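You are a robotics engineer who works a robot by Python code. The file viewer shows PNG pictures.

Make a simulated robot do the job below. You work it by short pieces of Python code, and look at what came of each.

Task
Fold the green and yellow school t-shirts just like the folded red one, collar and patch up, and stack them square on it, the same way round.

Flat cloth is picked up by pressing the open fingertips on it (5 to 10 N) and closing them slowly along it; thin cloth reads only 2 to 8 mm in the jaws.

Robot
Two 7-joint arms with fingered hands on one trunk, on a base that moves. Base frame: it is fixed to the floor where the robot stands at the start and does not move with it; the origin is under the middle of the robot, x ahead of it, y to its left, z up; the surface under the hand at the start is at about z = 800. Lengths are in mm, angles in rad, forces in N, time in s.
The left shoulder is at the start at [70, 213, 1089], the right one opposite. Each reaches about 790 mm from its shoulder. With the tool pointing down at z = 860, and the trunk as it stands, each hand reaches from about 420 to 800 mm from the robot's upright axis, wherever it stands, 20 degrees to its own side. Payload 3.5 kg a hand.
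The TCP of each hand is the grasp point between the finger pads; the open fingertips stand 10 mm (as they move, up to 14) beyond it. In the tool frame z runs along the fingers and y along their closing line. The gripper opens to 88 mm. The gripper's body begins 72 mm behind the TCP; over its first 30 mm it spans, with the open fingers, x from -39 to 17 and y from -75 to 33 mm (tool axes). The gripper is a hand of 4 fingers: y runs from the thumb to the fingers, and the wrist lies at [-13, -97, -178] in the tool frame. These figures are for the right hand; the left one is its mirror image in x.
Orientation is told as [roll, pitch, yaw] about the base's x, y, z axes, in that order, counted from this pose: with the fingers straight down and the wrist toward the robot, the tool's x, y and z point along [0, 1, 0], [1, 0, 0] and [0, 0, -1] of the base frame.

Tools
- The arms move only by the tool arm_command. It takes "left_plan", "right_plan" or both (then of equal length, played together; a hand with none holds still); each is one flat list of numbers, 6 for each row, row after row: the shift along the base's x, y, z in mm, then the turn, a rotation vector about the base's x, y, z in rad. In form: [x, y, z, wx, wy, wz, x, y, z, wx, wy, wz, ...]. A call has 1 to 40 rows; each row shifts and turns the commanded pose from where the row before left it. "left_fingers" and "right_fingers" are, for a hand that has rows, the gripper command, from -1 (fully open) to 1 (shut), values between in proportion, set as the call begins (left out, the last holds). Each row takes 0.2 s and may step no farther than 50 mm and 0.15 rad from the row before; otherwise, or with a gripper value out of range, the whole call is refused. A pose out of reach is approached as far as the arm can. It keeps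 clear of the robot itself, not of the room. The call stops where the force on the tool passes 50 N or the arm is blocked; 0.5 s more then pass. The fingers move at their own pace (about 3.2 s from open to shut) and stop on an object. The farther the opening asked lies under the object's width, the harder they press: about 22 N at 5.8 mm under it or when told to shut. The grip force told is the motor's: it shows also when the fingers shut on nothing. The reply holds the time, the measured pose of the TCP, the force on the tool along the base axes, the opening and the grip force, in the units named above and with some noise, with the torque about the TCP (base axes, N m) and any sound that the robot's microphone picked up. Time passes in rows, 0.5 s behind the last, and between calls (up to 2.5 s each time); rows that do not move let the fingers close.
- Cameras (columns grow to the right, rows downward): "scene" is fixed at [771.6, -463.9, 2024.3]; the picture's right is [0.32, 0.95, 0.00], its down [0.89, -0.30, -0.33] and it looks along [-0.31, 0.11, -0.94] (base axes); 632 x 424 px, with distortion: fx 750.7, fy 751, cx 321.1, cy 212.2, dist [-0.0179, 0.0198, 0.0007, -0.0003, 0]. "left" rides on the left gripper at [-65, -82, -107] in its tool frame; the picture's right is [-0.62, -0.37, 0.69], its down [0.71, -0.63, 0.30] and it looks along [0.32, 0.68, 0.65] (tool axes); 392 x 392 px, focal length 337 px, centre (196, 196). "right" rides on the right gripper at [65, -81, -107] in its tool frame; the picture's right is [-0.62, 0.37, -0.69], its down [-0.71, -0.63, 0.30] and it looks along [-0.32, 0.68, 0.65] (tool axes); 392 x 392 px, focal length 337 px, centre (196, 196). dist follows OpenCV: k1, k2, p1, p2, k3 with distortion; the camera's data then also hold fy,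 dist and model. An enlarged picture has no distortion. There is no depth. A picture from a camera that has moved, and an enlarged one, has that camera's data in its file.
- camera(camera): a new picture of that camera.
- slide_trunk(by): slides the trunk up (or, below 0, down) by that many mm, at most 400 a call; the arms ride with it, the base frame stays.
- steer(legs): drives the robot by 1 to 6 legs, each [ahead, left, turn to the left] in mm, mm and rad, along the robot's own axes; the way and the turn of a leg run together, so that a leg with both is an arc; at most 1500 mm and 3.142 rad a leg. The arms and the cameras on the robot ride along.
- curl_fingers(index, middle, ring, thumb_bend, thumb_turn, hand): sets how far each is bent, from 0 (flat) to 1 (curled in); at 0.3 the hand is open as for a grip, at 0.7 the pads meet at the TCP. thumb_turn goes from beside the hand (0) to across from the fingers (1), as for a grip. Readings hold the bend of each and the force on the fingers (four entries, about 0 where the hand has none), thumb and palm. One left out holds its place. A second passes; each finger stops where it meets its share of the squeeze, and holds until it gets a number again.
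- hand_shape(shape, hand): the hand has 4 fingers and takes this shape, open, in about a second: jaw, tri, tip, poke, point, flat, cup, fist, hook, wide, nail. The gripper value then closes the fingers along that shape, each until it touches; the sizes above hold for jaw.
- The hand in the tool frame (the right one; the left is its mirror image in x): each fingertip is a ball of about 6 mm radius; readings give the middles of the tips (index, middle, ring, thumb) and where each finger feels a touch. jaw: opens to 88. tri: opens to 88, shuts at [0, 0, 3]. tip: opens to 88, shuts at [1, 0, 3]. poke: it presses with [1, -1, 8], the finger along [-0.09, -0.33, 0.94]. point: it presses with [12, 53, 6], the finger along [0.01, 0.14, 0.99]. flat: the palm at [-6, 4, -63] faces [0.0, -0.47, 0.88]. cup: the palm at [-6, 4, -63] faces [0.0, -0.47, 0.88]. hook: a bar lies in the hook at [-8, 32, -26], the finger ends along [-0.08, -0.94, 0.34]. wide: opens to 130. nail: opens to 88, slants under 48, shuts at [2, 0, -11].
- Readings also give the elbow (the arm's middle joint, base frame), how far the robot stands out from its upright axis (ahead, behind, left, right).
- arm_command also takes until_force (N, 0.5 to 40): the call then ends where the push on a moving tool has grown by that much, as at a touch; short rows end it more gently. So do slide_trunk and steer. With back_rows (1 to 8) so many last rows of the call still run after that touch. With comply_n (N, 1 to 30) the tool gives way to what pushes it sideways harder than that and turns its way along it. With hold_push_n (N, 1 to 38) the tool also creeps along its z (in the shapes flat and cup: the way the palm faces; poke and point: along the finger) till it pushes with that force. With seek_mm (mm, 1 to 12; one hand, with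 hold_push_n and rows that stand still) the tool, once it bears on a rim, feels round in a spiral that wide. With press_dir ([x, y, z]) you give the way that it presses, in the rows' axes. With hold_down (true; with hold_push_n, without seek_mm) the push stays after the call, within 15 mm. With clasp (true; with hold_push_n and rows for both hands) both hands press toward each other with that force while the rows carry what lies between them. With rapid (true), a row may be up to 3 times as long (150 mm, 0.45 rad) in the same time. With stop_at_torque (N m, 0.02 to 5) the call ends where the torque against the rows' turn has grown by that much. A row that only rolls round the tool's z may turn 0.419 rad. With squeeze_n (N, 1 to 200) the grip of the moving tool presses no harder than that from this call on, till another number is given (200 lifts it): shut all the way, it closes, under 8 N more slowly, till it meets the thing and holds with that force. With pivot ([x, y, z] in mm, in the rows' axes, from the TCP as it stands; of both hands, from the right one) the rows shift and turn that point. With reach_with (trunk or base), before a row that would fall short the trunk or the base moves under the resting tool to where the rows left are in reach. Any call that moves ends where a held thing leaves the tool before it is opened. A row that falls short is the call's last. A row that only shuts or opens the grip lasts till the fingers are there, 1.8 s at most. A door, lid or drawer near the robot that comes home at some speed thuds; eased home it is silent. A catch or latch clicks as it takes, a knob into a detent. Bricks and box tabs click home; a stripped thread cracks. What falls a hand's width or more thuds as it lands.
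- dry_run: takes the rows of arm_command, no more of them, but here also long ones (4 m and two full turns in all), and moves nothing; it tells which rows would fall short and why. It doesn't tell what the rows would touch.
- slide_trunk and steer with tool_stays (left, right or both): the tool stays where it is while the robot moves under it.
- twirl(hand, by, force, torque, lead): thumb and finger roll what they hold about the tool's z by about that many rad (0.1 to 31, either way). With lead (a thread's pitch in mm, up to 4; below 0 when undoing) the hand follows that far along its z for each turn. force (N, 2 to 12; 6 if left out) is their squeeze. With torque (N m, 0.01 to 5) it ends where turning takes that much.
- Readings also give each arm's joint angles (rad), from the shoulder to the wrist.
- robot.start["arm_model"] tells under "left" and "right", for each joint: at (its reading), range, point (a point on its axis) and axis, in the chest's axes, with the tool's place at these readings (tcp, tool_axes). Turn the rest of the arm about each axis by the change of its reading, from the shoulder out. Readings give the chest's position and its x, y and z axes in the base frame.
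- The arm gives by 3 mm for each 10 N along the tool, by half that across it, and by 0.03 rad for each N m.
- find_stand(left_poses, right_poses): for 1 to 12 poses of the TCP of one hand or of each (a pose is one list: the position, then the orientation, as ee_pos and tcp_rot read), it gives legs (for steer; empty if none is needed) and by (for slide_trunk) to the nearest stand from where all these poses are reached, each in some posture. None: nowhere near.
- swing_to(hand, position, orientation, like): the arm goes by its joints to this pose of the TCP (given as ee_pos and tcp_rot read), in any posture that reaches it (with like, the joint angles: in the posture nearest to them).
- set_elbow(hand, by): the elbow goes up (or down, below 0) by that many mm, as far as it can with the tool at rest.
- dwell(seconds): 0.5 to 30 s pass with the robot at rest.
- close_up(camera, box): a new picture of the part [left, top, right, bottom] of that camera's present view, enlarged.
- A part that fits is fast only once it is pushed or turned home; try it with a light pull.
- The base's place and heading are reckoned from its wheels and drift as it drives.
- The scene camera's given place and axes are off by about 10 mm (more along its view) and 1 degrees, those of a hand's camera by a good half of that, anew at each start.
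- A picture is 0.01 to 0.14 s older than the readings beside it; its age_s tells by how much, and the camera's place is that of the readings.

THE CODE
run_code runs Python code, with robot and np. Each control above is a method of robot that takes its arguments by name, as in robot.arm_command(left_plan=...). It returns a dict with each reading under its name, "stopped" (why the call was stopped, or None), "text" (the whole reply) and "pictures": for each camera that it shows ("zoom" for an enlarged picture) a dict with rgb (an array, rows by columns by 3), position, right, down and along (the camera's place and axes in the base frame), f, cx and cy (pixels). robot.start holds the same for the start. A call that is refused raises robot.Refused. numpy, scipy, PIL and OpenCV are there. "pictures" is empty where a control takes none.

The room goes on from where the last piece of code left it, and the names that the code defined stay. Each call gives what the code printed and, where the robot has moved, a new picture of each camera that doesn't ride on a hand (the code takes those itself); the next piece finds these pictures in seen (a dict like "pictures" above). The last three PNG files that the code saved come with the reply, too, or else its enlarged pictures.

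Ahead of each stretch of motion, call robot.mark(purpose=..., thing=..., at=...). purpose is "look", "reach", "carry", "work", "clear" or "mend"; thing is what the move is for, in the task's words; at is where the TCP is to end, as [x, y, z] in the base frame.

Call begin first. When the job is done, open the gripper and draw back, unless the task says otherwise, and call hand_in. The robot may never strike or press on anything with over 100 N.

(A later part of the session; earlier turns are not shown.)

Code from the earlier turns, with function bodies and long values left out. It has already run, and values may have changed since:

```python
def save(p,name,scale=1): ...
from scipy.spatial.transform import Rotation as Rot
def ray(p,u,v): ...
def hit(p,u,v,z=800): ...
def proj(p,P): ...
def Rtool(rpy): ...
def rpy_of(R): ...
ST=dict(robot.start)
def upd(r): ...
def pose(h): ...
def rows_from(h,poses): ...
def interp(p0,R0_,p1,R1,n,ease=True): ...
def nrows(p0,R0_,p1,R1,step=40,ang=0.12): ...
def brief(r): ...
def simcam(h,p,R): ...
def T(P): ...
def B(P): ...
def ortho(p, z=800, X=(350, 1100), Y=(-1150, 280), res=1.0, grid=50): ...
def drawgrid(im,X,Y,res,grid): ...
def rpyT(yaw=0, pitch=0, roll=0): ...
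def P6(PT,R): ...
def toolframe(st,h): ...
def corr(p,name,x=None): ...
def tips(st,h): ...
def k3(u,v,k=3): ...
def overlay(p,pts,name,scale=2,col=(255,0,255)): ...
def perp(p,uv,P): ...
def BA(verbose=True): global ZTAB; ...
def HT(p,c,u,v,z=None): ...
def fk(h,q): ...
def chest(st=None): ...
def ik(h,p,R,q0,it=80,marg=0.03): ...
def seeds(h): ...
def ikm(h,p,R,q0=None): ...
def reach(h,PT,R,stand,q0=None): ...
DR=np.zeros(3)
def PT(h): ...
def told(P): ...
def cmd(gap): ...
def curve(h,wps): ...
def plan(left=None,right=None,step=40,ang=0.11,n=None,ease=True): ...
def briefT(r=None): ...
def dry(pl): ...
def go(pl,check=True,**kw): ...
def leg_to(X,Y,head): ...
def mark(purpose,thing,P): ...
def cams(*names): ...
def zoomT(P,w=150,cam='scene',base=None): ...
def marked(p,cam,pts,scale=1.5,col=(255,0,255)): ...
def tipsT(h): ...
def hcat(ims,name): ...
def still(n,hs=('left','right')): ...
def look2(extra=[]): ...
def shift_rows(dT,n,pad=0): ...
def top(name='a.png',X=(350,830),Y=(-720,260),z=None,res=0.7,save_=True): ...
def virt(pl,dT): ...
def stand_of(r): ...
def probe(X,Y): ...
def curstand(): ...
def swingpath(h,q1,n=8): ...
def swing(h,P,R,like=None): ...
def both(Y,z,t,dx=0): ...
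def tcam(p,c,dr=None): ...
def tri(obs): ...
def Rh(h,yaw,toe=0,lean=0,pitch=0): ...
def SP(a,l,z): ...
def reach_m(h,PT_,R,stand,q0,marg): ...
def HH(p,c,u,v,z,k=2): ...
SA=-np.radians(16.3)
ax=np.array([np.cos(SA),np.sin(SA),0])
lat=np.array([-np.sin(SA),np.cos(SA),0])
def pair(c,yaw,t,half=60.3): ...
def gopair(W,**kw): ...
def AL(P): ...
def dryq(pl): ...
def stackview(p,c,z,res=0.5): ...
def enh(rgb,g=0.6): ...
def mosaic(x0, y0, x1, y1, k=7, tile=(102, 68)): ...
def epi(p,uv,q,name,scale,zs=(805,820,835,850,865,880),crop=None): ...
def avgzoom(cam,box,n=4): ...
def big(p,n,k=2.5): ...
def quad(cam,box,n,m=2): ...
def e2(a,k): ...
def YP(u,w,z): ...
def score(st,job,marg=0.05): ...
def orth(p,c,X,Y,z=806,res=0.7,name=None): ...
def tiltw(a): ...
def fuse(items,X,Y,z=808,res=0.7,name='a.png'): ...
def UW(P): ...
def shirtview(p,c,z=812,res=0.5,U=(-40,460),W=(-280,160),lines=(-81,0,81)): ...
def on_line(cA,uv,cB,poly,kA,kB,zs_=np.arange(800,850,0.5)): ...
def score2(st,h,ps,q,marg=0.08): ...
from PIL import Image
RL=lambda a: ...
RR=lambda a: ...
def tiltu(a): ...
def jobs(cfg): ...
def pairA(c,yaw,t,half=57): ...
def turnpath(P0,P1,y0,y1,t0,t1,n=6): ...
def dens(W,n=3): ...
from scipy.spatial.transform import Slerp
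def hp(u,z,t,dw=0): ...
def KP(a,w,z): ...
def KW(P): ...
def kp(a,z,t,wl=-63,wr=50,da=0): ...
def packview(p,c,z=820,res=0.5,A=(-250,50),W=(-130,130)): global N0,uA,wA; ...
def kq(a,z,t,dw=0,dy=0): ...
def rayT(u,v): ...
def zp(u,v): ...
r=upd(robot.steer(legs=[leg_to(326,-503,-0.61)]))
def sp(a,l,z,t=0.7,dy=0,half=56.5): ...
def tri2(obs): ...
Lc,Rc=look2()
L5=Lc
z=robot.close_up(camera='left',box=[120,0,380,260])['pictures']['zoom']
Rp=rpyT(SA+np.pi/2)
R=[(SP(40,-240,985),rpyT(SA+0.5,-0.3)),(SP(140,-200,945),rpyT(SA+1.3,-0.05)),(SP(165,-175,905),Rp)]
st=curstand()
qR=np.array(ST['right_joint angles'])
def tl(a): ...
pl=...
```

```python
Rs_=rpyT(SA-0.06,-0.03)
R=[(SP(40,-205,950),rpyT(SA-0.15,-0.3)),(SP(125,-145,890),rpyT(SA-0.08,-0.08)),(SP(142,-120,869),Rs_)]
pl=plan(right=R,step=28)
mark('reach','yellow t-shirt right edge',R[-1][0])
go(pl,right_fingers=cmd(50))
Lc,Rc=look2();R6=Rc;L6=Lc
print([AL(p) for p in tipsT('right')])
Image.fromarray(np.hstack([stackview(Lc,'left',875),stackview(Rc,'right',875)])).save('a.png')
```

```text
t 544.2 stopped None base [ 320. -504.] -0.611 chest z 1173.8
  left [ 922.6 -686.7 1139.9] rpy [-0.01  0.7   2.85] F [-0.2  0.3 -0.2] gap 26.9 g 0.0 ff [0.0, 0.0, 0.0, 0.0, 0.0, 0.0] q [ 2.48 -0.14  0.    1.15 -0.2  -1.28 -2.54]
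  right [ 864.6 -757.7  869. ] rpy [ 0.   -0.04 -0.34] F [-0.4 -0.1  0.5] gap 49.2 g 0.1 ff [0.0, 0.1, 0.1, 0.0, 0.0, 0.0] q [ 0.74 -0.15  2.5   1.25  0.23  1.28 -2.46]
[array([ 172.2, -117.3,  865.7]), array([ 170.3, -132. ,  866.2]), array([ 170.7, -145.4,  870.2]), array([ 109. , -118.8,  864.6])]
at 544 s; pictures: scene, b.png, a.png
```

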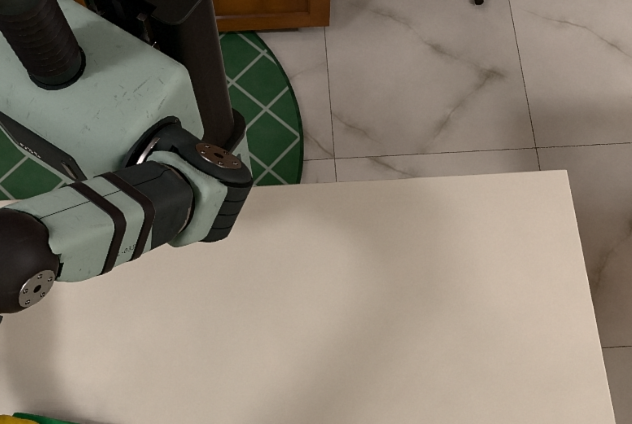

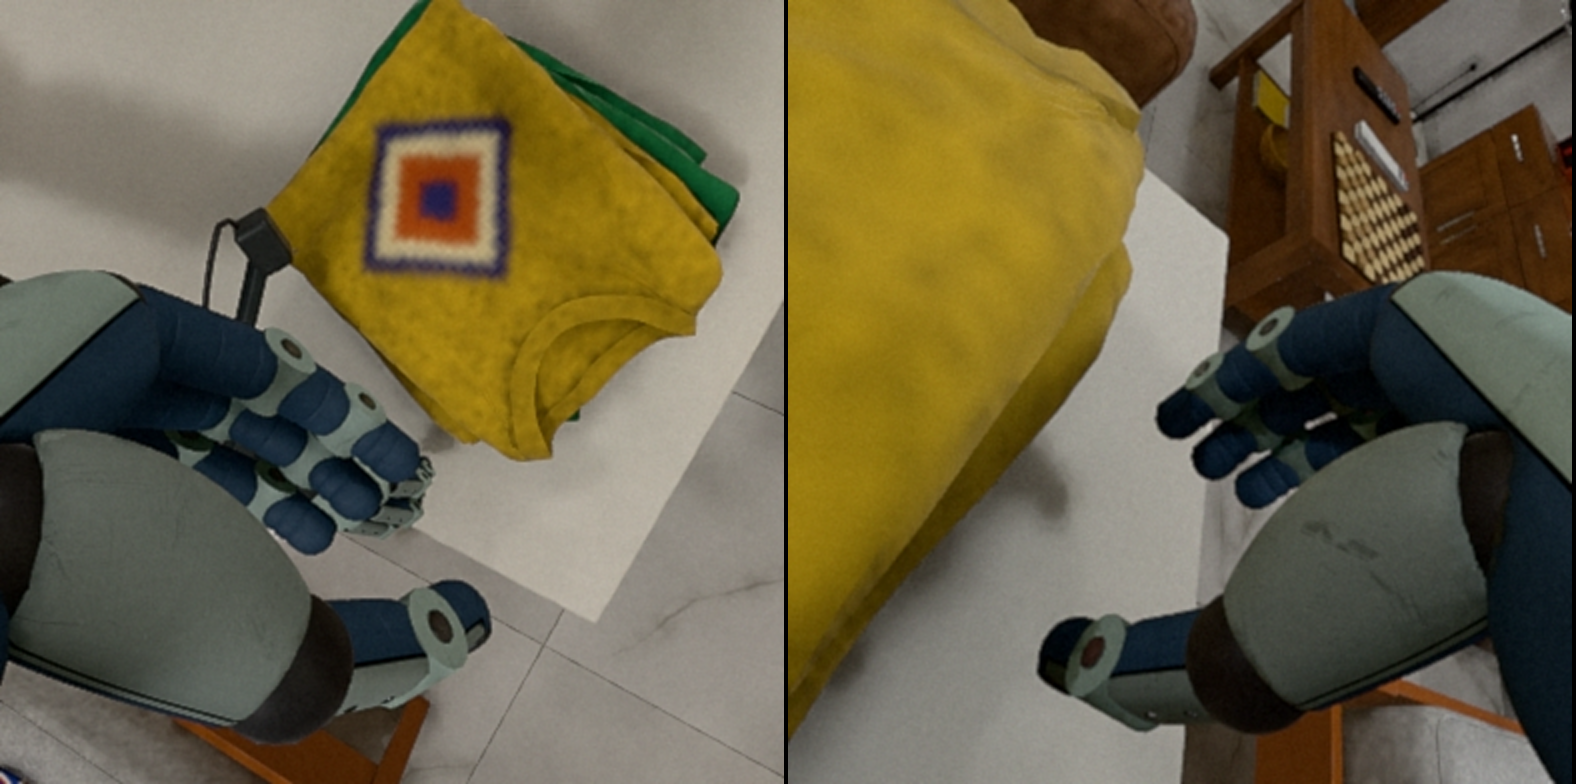

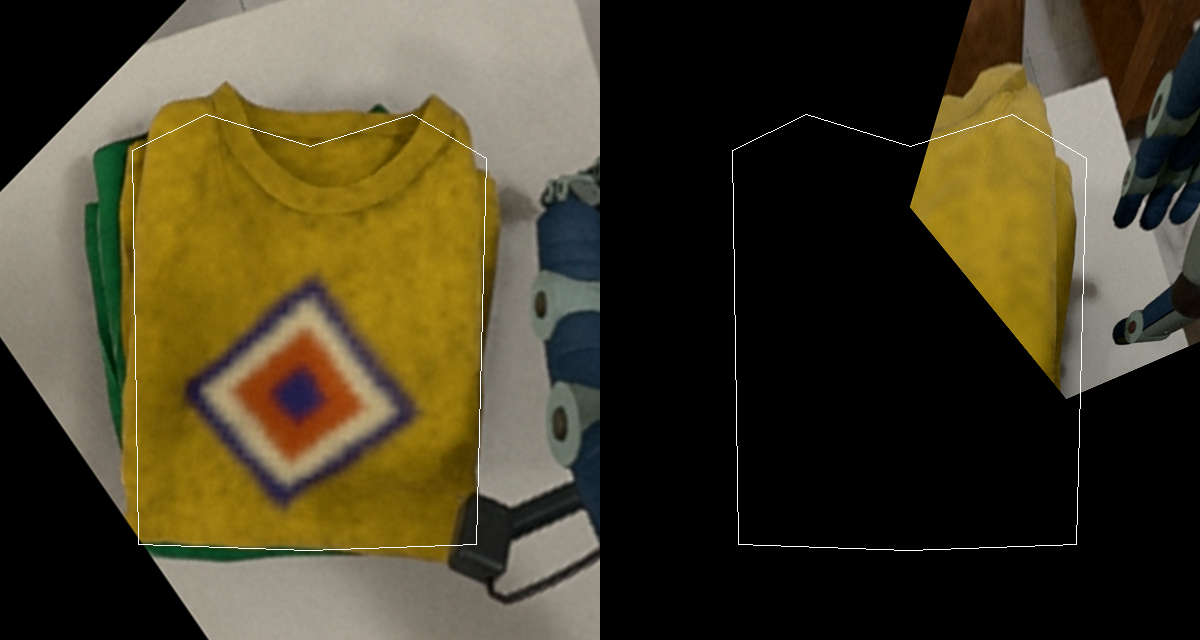

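```python
print('hem corner',tri2([(L6,'left',(466,442)),(R6,'right',(343,266))]))
print('neck tip',tri2([(L6,'left',(551,457)),(R6,'right',(350,108))]))
print('table corner',HH(R6,'right',1229-788,238,802)+DR,HH(L6,'left',597,623,802)+DR)
for (u,v) in((343,266),(315,350),(200,485),(50,665)):
    print([AL(HH(R6,'right',u,v,z)+DR) for z in(850,860,870,880)])
```

```text
hem corner (array([178.9, -86.5, 882.8]), 5.7)
neck tip (array([219.6, -61. , 885.2]), 2.3)
table corner [1063.88659835 -837.10120836  802.        ] [1044.71757427 -841.42858842  802.        ]
[array([218.2, -90.7, 850. ]), array([205.6, -87.5, 860. ]), array([192.9, -84.4, 870. ]), array([180.2, -81.3, 880. ])]
[array([184.7, -97. , 850. ]), array([174.7, -93.4, 860. ]), array([164.7, -89.7, 870. ]), array([154.7, -86.1, 880. ])]
[array([131.8, -90.8, 850. ]), array([126. , -87.7, 860. ]), array([120.2, -84.5, 870. ]), array([114.4, -81.4, 880. ])]
[array([ 88.6, -86.2, 850. ]), array([ 86.3, -83.4, 860. ]), array([ 84. , -80.7, 870. ]), array([ 81.7, -77.9, 880. ])]
at 544 s; pictures: none, as the robot has not moved
```

```python
mark('work','yellow t-shirt right edge',SP(142,-84,873))
go(plan(right=[(SP(142,-102,873),None),(SP(142,-84,873),None)],step=5))
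Lc,Rc=look2();L7=Lc
print([AL(p) for p in tipsT('right')])
Image.fromarray(np.hstack([stackview(L6,'left',880),stackview(Lc,'left',880)])).save('a.png')
```

```text
t 546.6 stopped None base [ 320. -504.] -0.611 chest z 1173.8
  left [ 922.5 -686.7 1140. ] rpy [-0.01  0.7   2.85] F [0.  0.3 0. ] gap 26.9 g 0.0 ff [0.1, 0.0, 0.0, 0.0, 0.0, 0.0] q [ 2.48 -0.14  0.    1.15 -0.2  -1.28 -2.54]
  right [ 876.5 -722.8  872.9] rpy [ 0.   -0.04 -0.34] F [-0.3 -0.1  0.6] gap 49.2 g 0.0 ff [0.0, 0.1, 0.0, 0.0, 0.0, 0.0] q [ 0.78 -0.21  2.42  1.2   0.19  1.28 -2.41]
[array([173.8, -80.5, 869.6]), array([171.9, -95.2, 870.1]), array([ 172.3, -108.6,  874.1]), array([110.6, -82. , 868.5])]
at 547 s; pictures: scene, b.png, a.png
```

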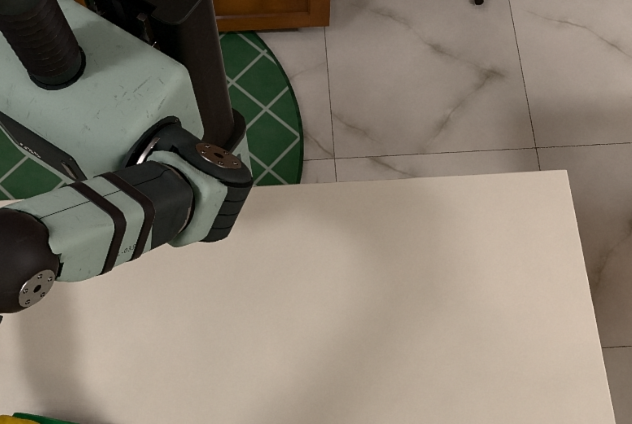

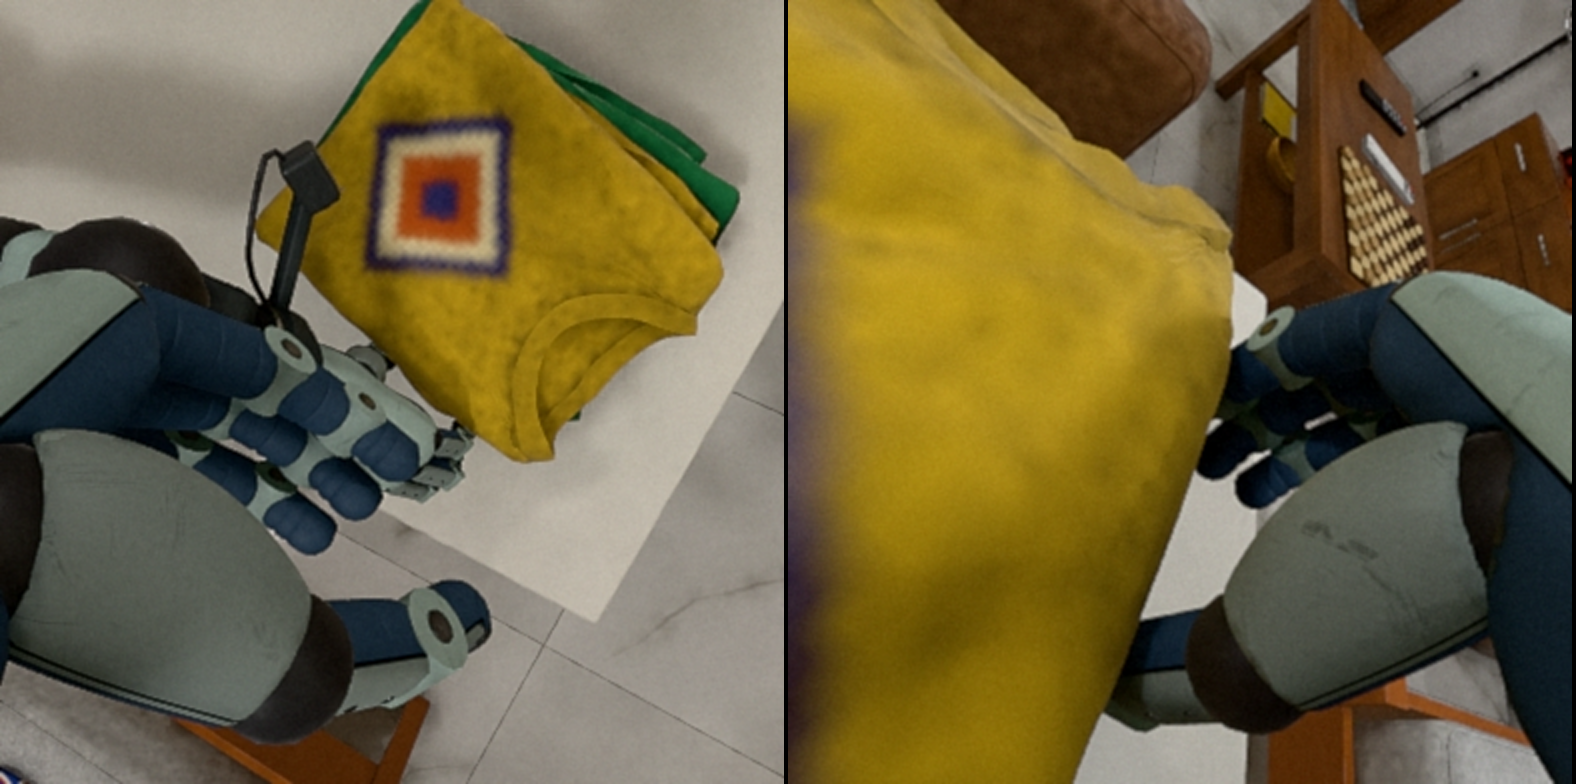

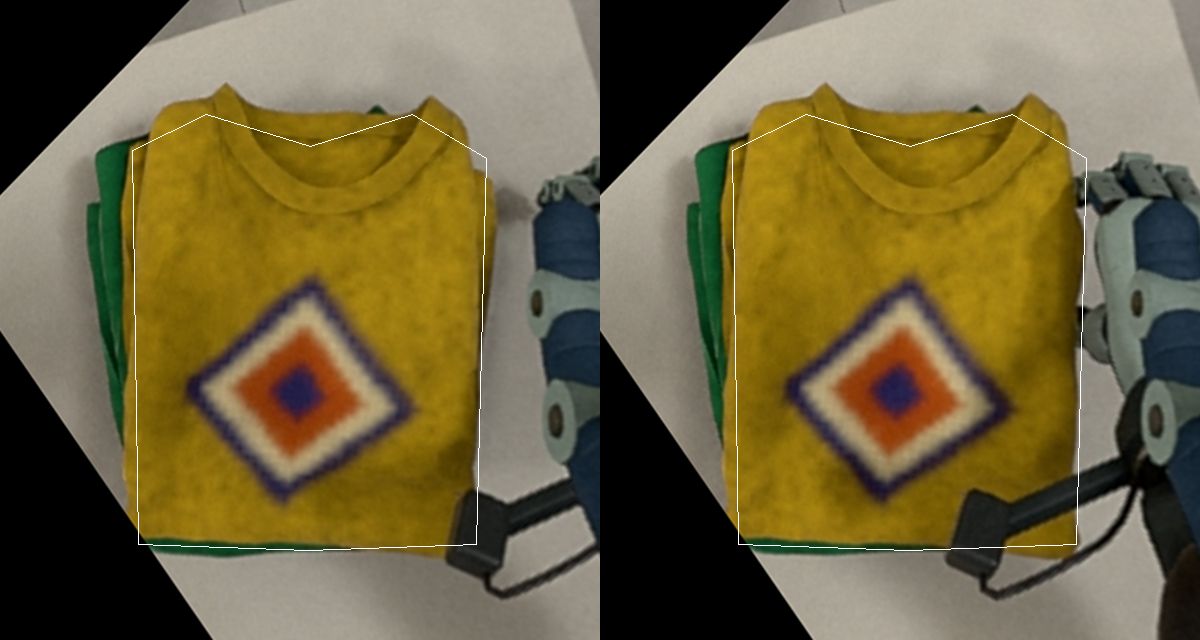

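```python
R=[(SP(142,-108,880),None),(SP(142,-105,915),None),(SP(144,-30,928),None),(SP(146,36,915),None),(SP(146,42,886),rpyT(SA,0.0))]
pl=plan(right=R,step=20)
mark('reach','yellow t-shirt left shoulder',R[-1][0])
go(pl)
r=upd(robot.dwell(seconds=0.5));print(T(r['right_wrist_force']).round(2),r['right_finger forces'])
Lc,Rc=look2()
print([AL(p) for p in tipsT('right')])
```

```text
right hand would fall short: row 9, 10, 11, 12, 13 (row 9: joint 2 at its end (1 is at the shoulder); short by 7.0 mm and 0.0 rad; no clear posture reaches the last pose from here; it does with the base 71.0 mm ahead and 71.0 to the left; it does with the tool turned by [0.122, -0.506, 0.0] rad about the base axes; with reach_with the robot looks for a place from which the rows are in reach)
right fingertips at the last pose, as now bent (base frame): [[749.0, -841.0, 882.0], [741.0, -853.0, 882.0], [734.0, -864.0, 886.0], [692.0, -812.0, 883.0]]
Traceback (most recent call last):
  File "code225", line 4, in <module>
    go(pl)
    ~~^^^^
  File "code13", line 40, in go
    if check and not dry(pl): raise RuntimeError('not in reach')
                              ^^^^^^^^^^^^^^^^^^^^^^^^^^^^^^^^^^
RuntimeError: not in reach
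at 547 s; pictures: scene
```

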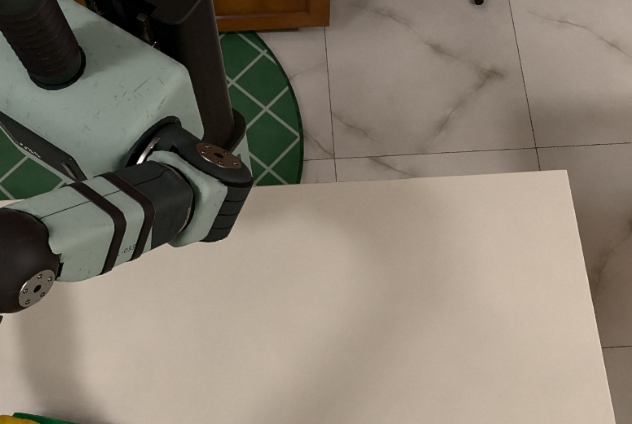

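```python
for dy,t in ((0.6,0),(0.9,0),(1.2,0),(1.57,0),(0.6,-0.2),(0.9,-0.2),(1.2,-0.2)):
    Rn=rpyT(SA+dy,t);Rm=rpyT(SA+dy*0.6,t)
    R=[(SP(142,-108,880),None),(SP(142,-105,915),rpyT(SA+0.15*dy,t*0.3)),(SP(150,-30,928),Rm),(SP(160,30,915),Rn),(SP(160,36,886),Rn),(SP(160,54,886),Rn),(SP(160,54,930),Rn)]
    print(dy,t,dryq(plan(right=R,step=25)))
```

```text
0.6 0 (False, 'right hand would fall short: row 8, 9, 10, 11, 12 (row 8: joint 2 at its end (1 is at the shoulder); short by 21.0 mm and 0.07 rad; no clear posture r')
0.9 0 (False, 'right hand would fall short: row 9, 10, 11, 12, 13, 15 (row 9: joint 2 at its end (1 is at the shoulder); short by 17.0 mm and 0.087 rad; no clear pos')
1.2 0 (False, 'right hand would fall short: row 10, 11, 12, 13, 14, 16 (row 10: joint 2, 3 at its end (1 is at the shoulder); short by 7.0 mm and 0.052 rad; no clear')
1.57 0 (False, 'right hand would fall short: row 13, 14, 15, 16, 17, 18, 19, 20 (row 13: joint 2 at its end (1 is at the shoulder); short by 11.0 mm and 0.105 rad; no')
0.6 -0.2 (False, 'right hand would fall short: row 12 (row 12: joint 2 at its end (1 is at the shoulder); short by 10.0 mm and 0.0 rad; no clear posture reaches the las')
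0.9 -0.2 (False, 'right hand would fall short: row 11, 13, 14 (row 11: joint 2 at its end (1 is at the shoulder); short by 6.0 mm and 0.035 rad; no clear posture reache')
1.2 -0.2 (False, 'right hand would fall short: row 13, 14, 15, 16, 17 (row 13: joint 2 at its end (1 is at the shoulder); short by 6.0 mm and 0.035 rad; no clear postur')
at 547 s; pictures: scene
```

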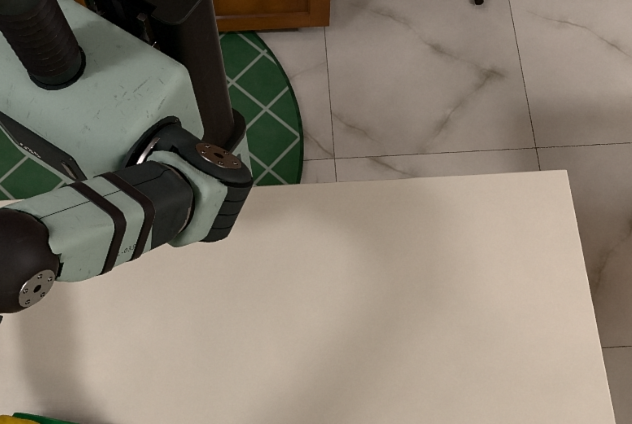

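```python
RLv=lambda t: rpyT(SA-np.pi,t)
L=[(SP(174,-25,1120),RLv(0.66)),(SP(168,20,1010),RLv(0.35)),(SP(162,40,920),RLv(0.1)),(SP(162,42,888),RLv(0.08))]
R=[(SP(140,-125,878),None),(SP(90,-200,915),rpyT(SA-0.1,-0.2)),(SP(10,-240,955),rpyT(SA-0.15,-0.35)),(SP(-10,-250,965),rpyT(SA-0.17,-0.4))]
pl=plan(left=L,right=R,step=24)
print(dryq(plan(left=L+[(SP(162,58,888),RLv(0.08)),(SP(162,58,930),RLv(0.08))],right=R+[R[-1]]*2,step=30)))
mark('reach','yellow t-shirt left shoulder',L[-1][0])
go(pl)
print(T(ST['left_wrist_force']).round(2),ST['left_finger forces'])
Lc,Rc=look2()
print([AL(p) for p in tipsT('left')])
```

```text
(True, 'every row is in reach')
t 550.9 stopped None base [ 320. -504.] -0.611 chest z 1174.0
  left [ 930.4 -607.8  887.9] rpy [-0.    0.07  2.86] F [-0.1  0.3  0. ] gap 26.9 g 0.0 ff [0.1, 0.0, 0.0, 0.0, 0.0, 0.0] q [ 1.68  0.14  0.12  0.56 -0.23 -1.68 -2.66]
  right [ 682.8 -839.5  965.4] rpy [-0.   -0.4  -0.46] F [-0.1 -0.4  0.5] gap 49.2 g 0.1 ff [0.1, 0.0, 0.1, 0.0, 0.1, 0.0] q [ 0.33  0.42  2.58  2.32  0.06  1.42 -2.47]
[-0.08  0.29  0.  ] [0.1, 0.0, 0.0, 0.0, 0.0, 0.0]
[array([142.5,  47. , 882.5]), array([143.2,  33. , 883.6]), array([141.9,  19.3, 885.6]), array([181.3,  41.8, 887.6])]
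at 551 s; pictures: scene, b.png
```

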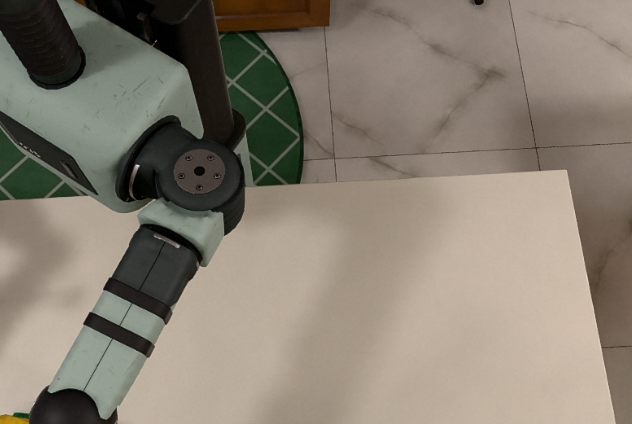

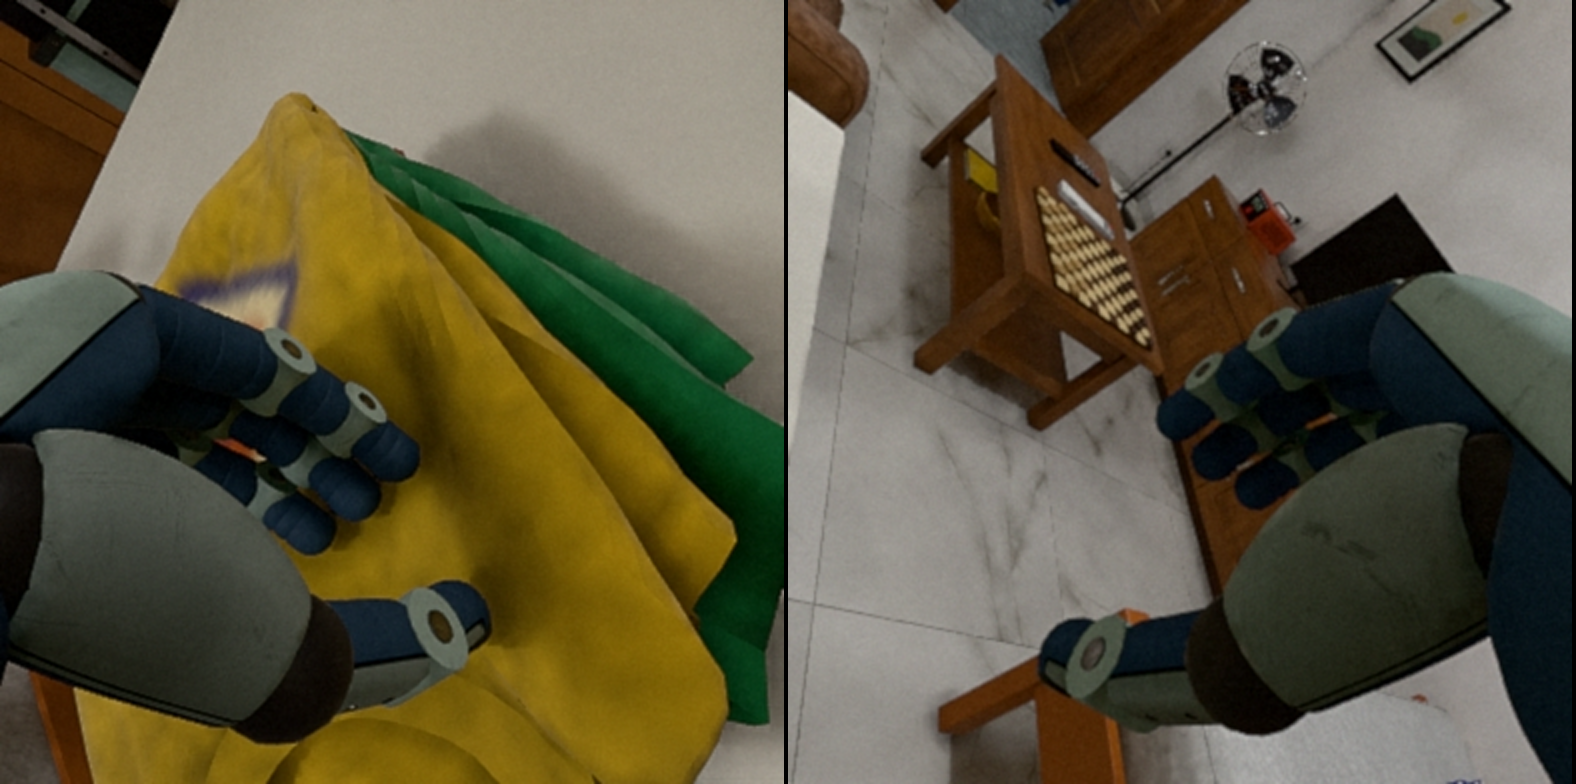

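```python
L8=Lc
mark('work','yellow t-shirt collar half',SP(162,58,883))
go(plan(left=[(SP(162,43,883),None),(SP(161,59,883),None)],step=4))
Lc,Rc=look2();L9=Lc
Image.fromarray(np.hstack([stackview(L8,'left',875),stackview(L9,'left',875)])).save('a.png')
```

```text
t 553.1 stopped None base [ 320. -504.] -0.611 chest z 1174.0
  left [ 934.9 -591.1  883.5] rpy [-0.    0.07  2.86] F [-0.3 -0.6  0.6] gap 26.9 g 0.2 ff [0.0, 0.0, 0.0, 0.1, 0.0, 0.0] q [ 1.7   0.17  0.09  0.62 -0.27 -1.64 -2.66]
  right [ 682.8 -839.5  965.4] rpy [-0.01 -0.4  -0.46] F [-0.3 -0.6  0.3] gap 49.2 g 0.1 ff [0.1, 0.1, 0.1, 0.1, 0.0, 0.0] q [ 0.33  0.42  2.58  2.32  0.06  1.42 -2.47]
at 554 s; pictures: scene, b.png, a.png
```

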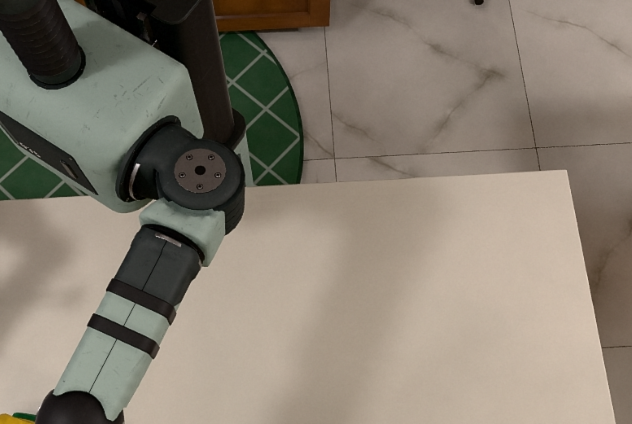

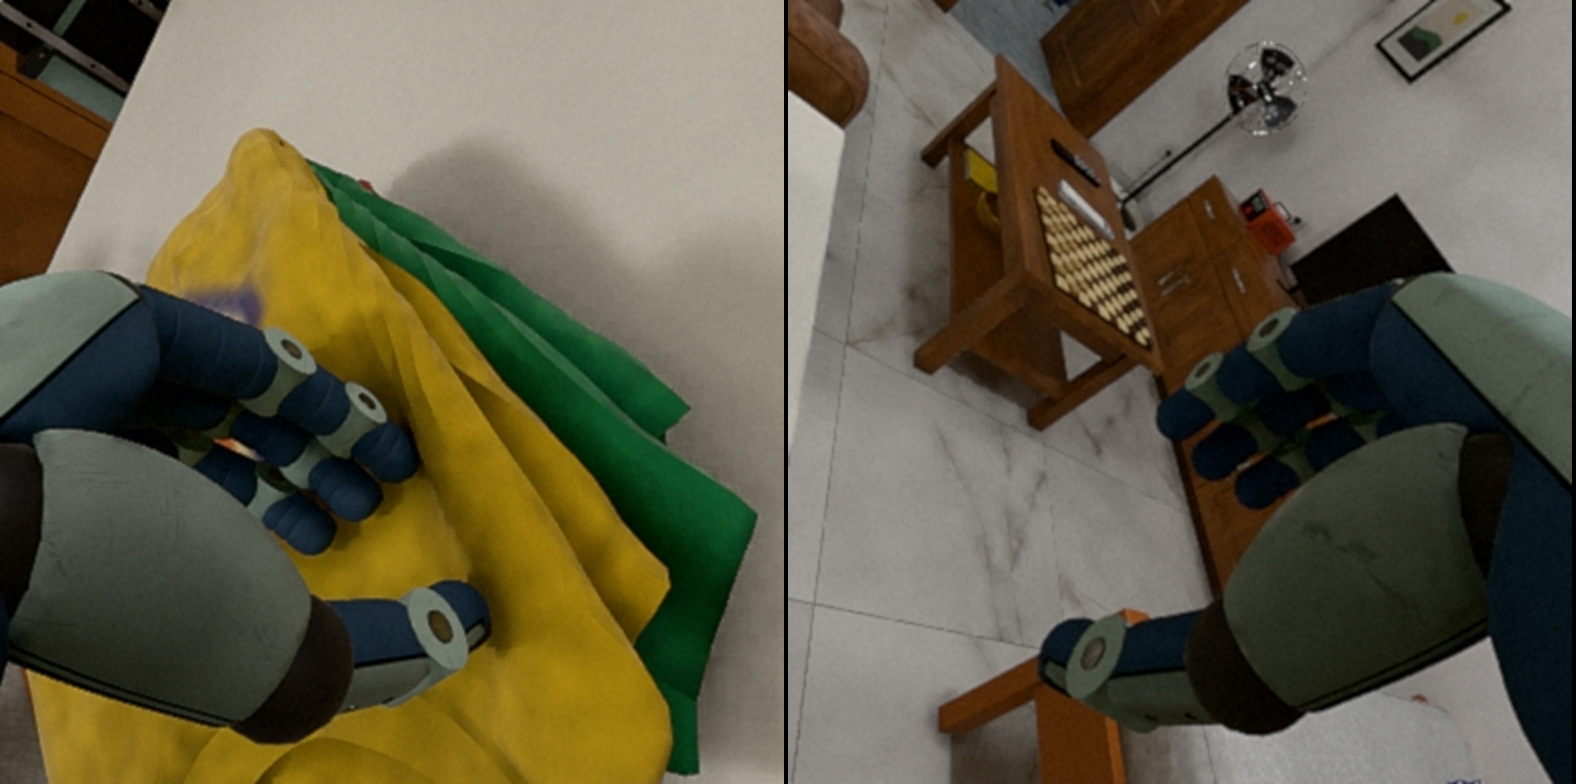

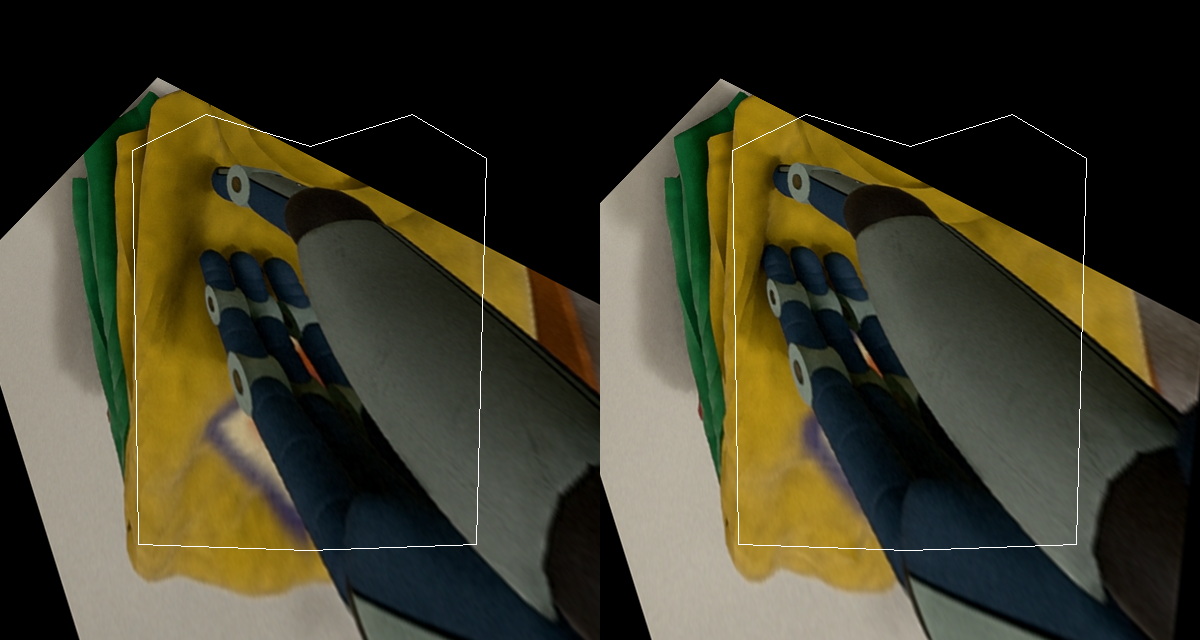

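```python
L=[(SP(161,59,915),RLv(0.1)),(SP(168,35,1020),RLv(0.38)),(SP(172,-20,1145),RLv(0.7))]
mark('clear','stack of t-shirts',L[-1][0])
go(plan(left=L,step=28))
Lc,Rc=look2();L10=Lc
Image.fromarray(np.hstack([stackview(L5,'left',890),stackview(L10,'left',890)])).save('a.png')
for nm,(u,v) in dict().items(): pass
```

```text
t 558.3 stopped None base [ 320. -504.] -0.611 chest z 1173.8
  left [ 922.4 -670.1 1144.2] rpy [0.   0.7  2.86] F [-0.4  0.3  0.1] gap 27.4 g 0.1 ff [0.1, 0.1, 0.1, 0.1, 0.0, 0.0] q [ 2.51 -0.13 -0.1   1.19 -0.41 -1.25 -2.41]
  right [ 682.9 -839.5  965.3] rpy [-0.   -0.4  -0.46] F [-0.6 -0.3  0.5] gap 49.2 g 0.0 ff [0.0, 0.1, 0.0, 0.1, 0.0, 0.0] q [ 0.33  0.41  2.57  2.31  0.06  1.42 -2.47]
at 558 s; pictures: scene, b.png, a.png
```

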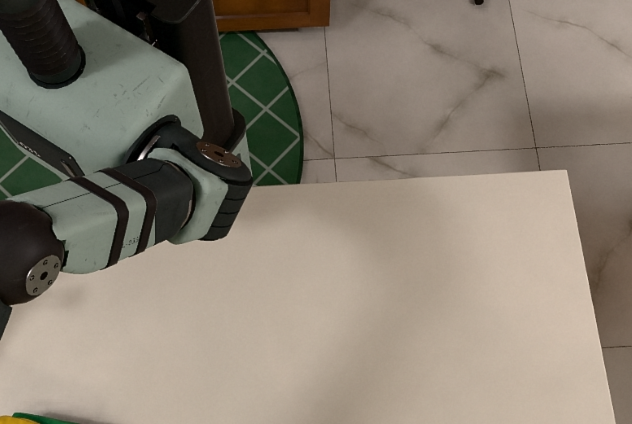

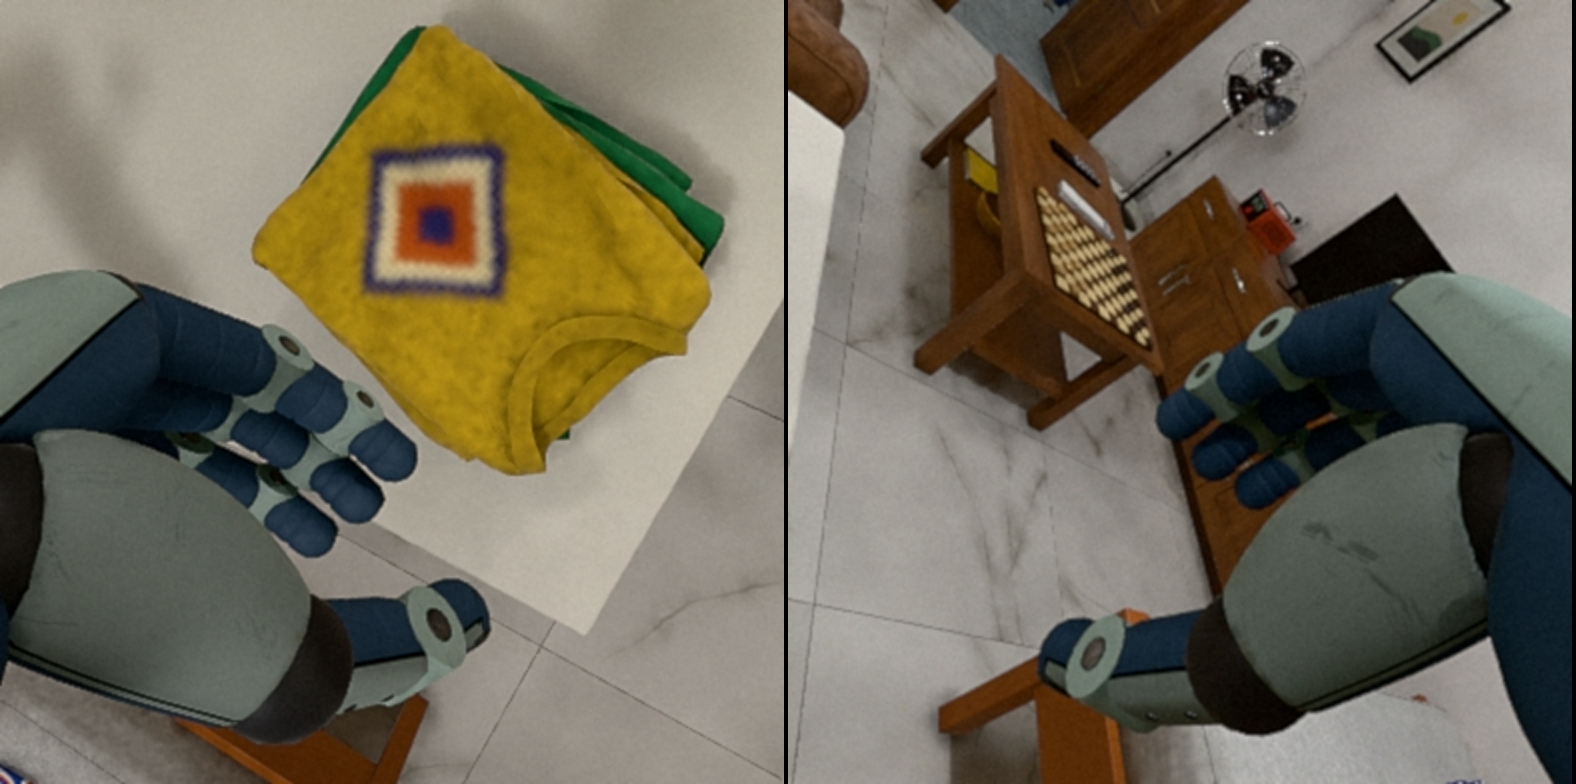

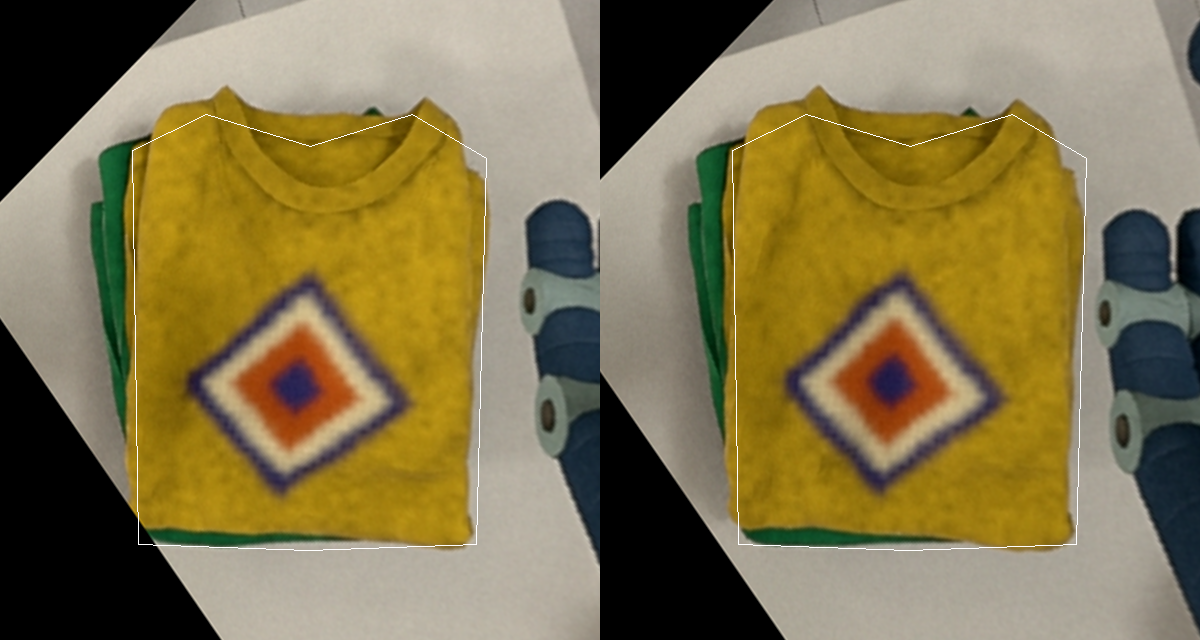

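```python
L=[(SP(140,90,1130),RLv(0.66)),(SP(70,230,1060),rpyT(SA-np.pi+0.5,0.45))]
R=[(SP(-25,-255,970),None),(SP(-40,-260,975),None)]
pl=plan(left=L,right=R,step=30)
mark('clear','stack of t-shirts',L[-1][0])
go(pl,left_fingers=-1,right_fingers=-1)
Lc,Rc=look2()
z=robot.close_up(camera='scene',box=[0,374,100,424])['pictures']['zoom']
Image.fromarray(z['rgb']).resize((900,450),Image.BICUBIC).save('a.png')
```

```text
t 561.7 stopped None base [ 320. -504.] -0.611 chest z 1173.1
  left [ 895.7 -400.9 1061. ] rpy [-0.    0.46 -2.93] F [-0.3  0.3  0.2] gap 87.9 g 0.0 ff [0.0, 0.0, 0.0, 0.0, 0.1, 0.0] q [ 2.69  0.07 -0.6   1.81 -0.44 -1.05 -2.53]
  right [ 651.8 -841.1  974.7] rpy [-0.01 -0.4  -0.47] F [-0.  -0.3  0.8] gap 83.0 g 0.0 ff [0.1, 0.0, 0.1, 0.1, 0.0, 0.0] q [ 0.37  0.56  2.4   2.43 -0.42  1.47 -2.73]
at 562 s; pictures: scene, b.png, a.png
```

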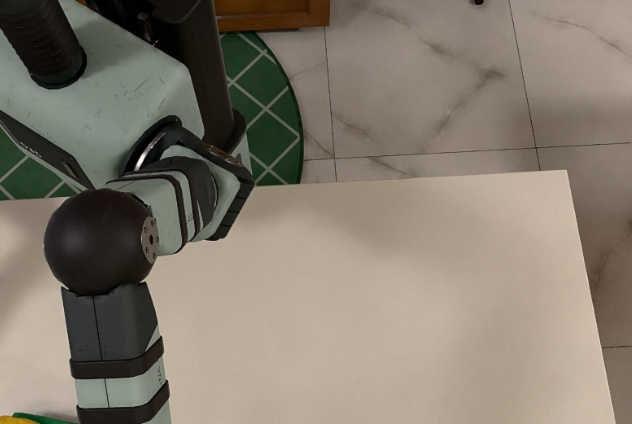

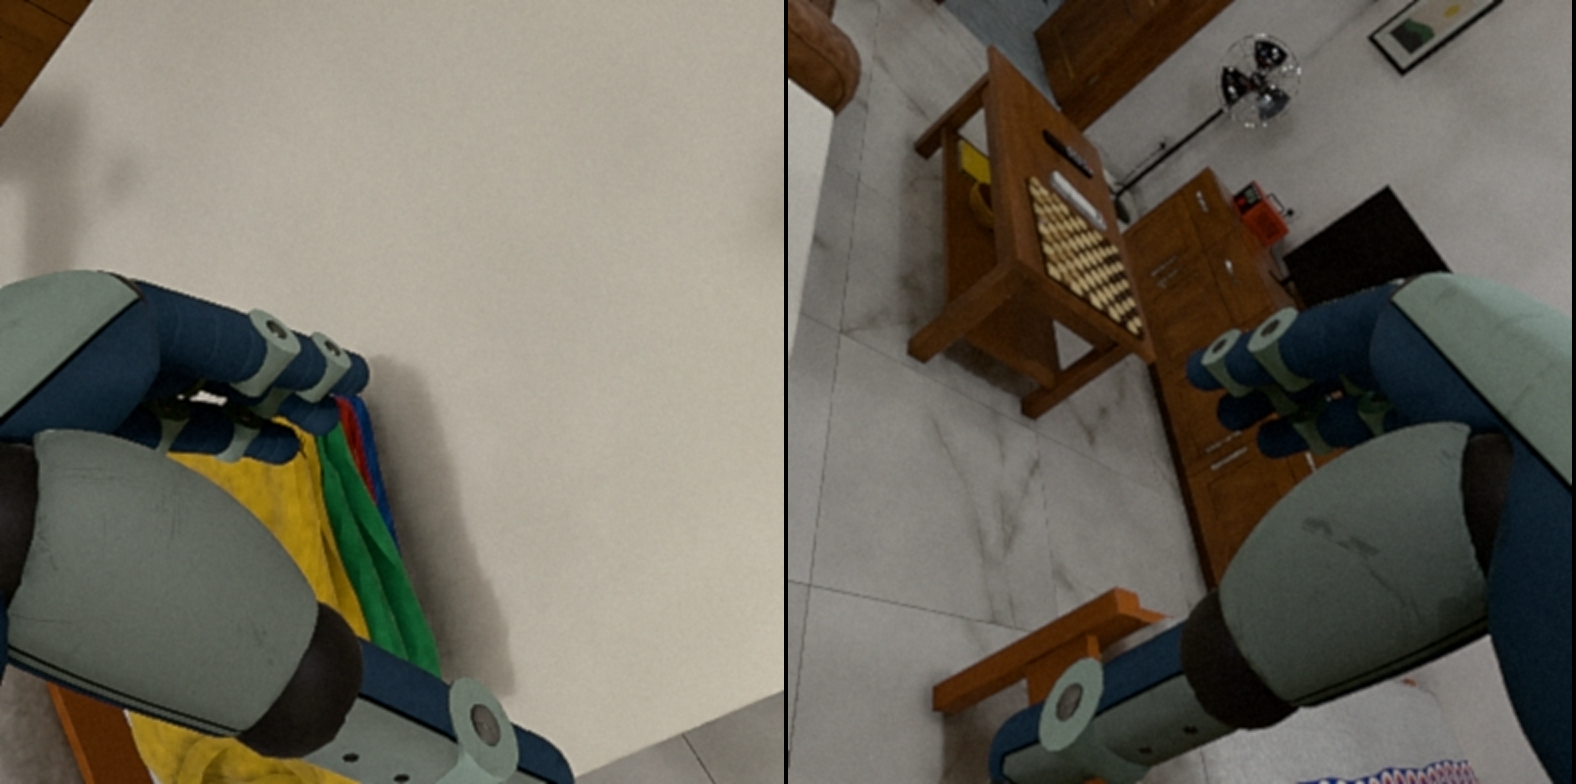

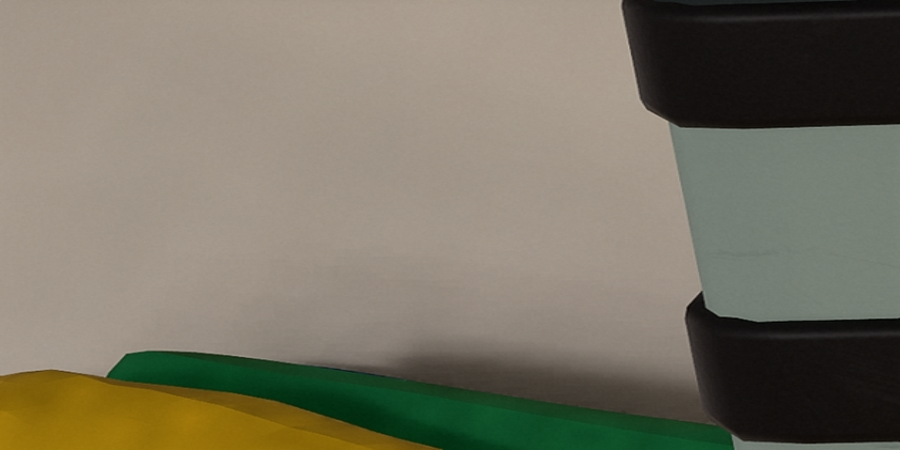

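```python
for nm,(u,v),z in (('blue0',(364,402),808),('blue1',(396,535),808),('red0',(352,403),828),('red1',(375,500),828),('green0',(345,440),848),('green1',(440,670),842)):
    print(nm,AL(HH(Lc,'left',u,v,z)+DR))
z=robot.close_up(camera='left',box=[130,180,270,360])['pictures']['zoom']
Image.fromarray(z['rgb']).resize((700,900),Image.BICUBIC).save('a.png')
```

```text
blue0 [  3.7  91.5 808. ]
blue1 [ 91.   89.3 808. ]
red0 [  4.8  94.1 828. ]
red1 [ 66.1  92.5 828. ]
green0 [ 27.3  94.6 848. ]
green1 [165.9 113.4 842. ]
at 562 s; pictures: a.png
```

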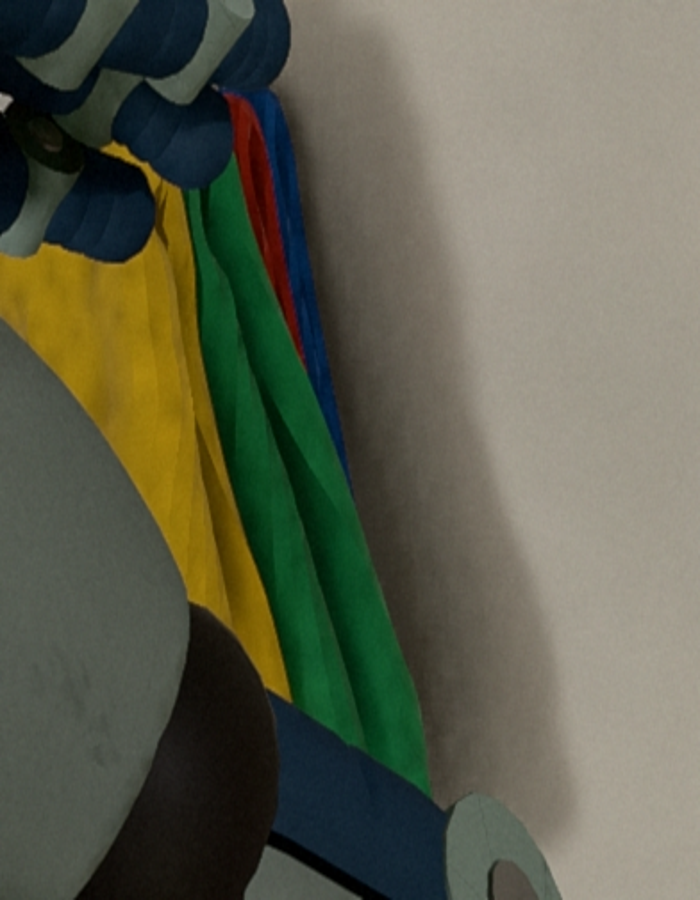

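Request:
hand_in()

```text
Handed in.
```

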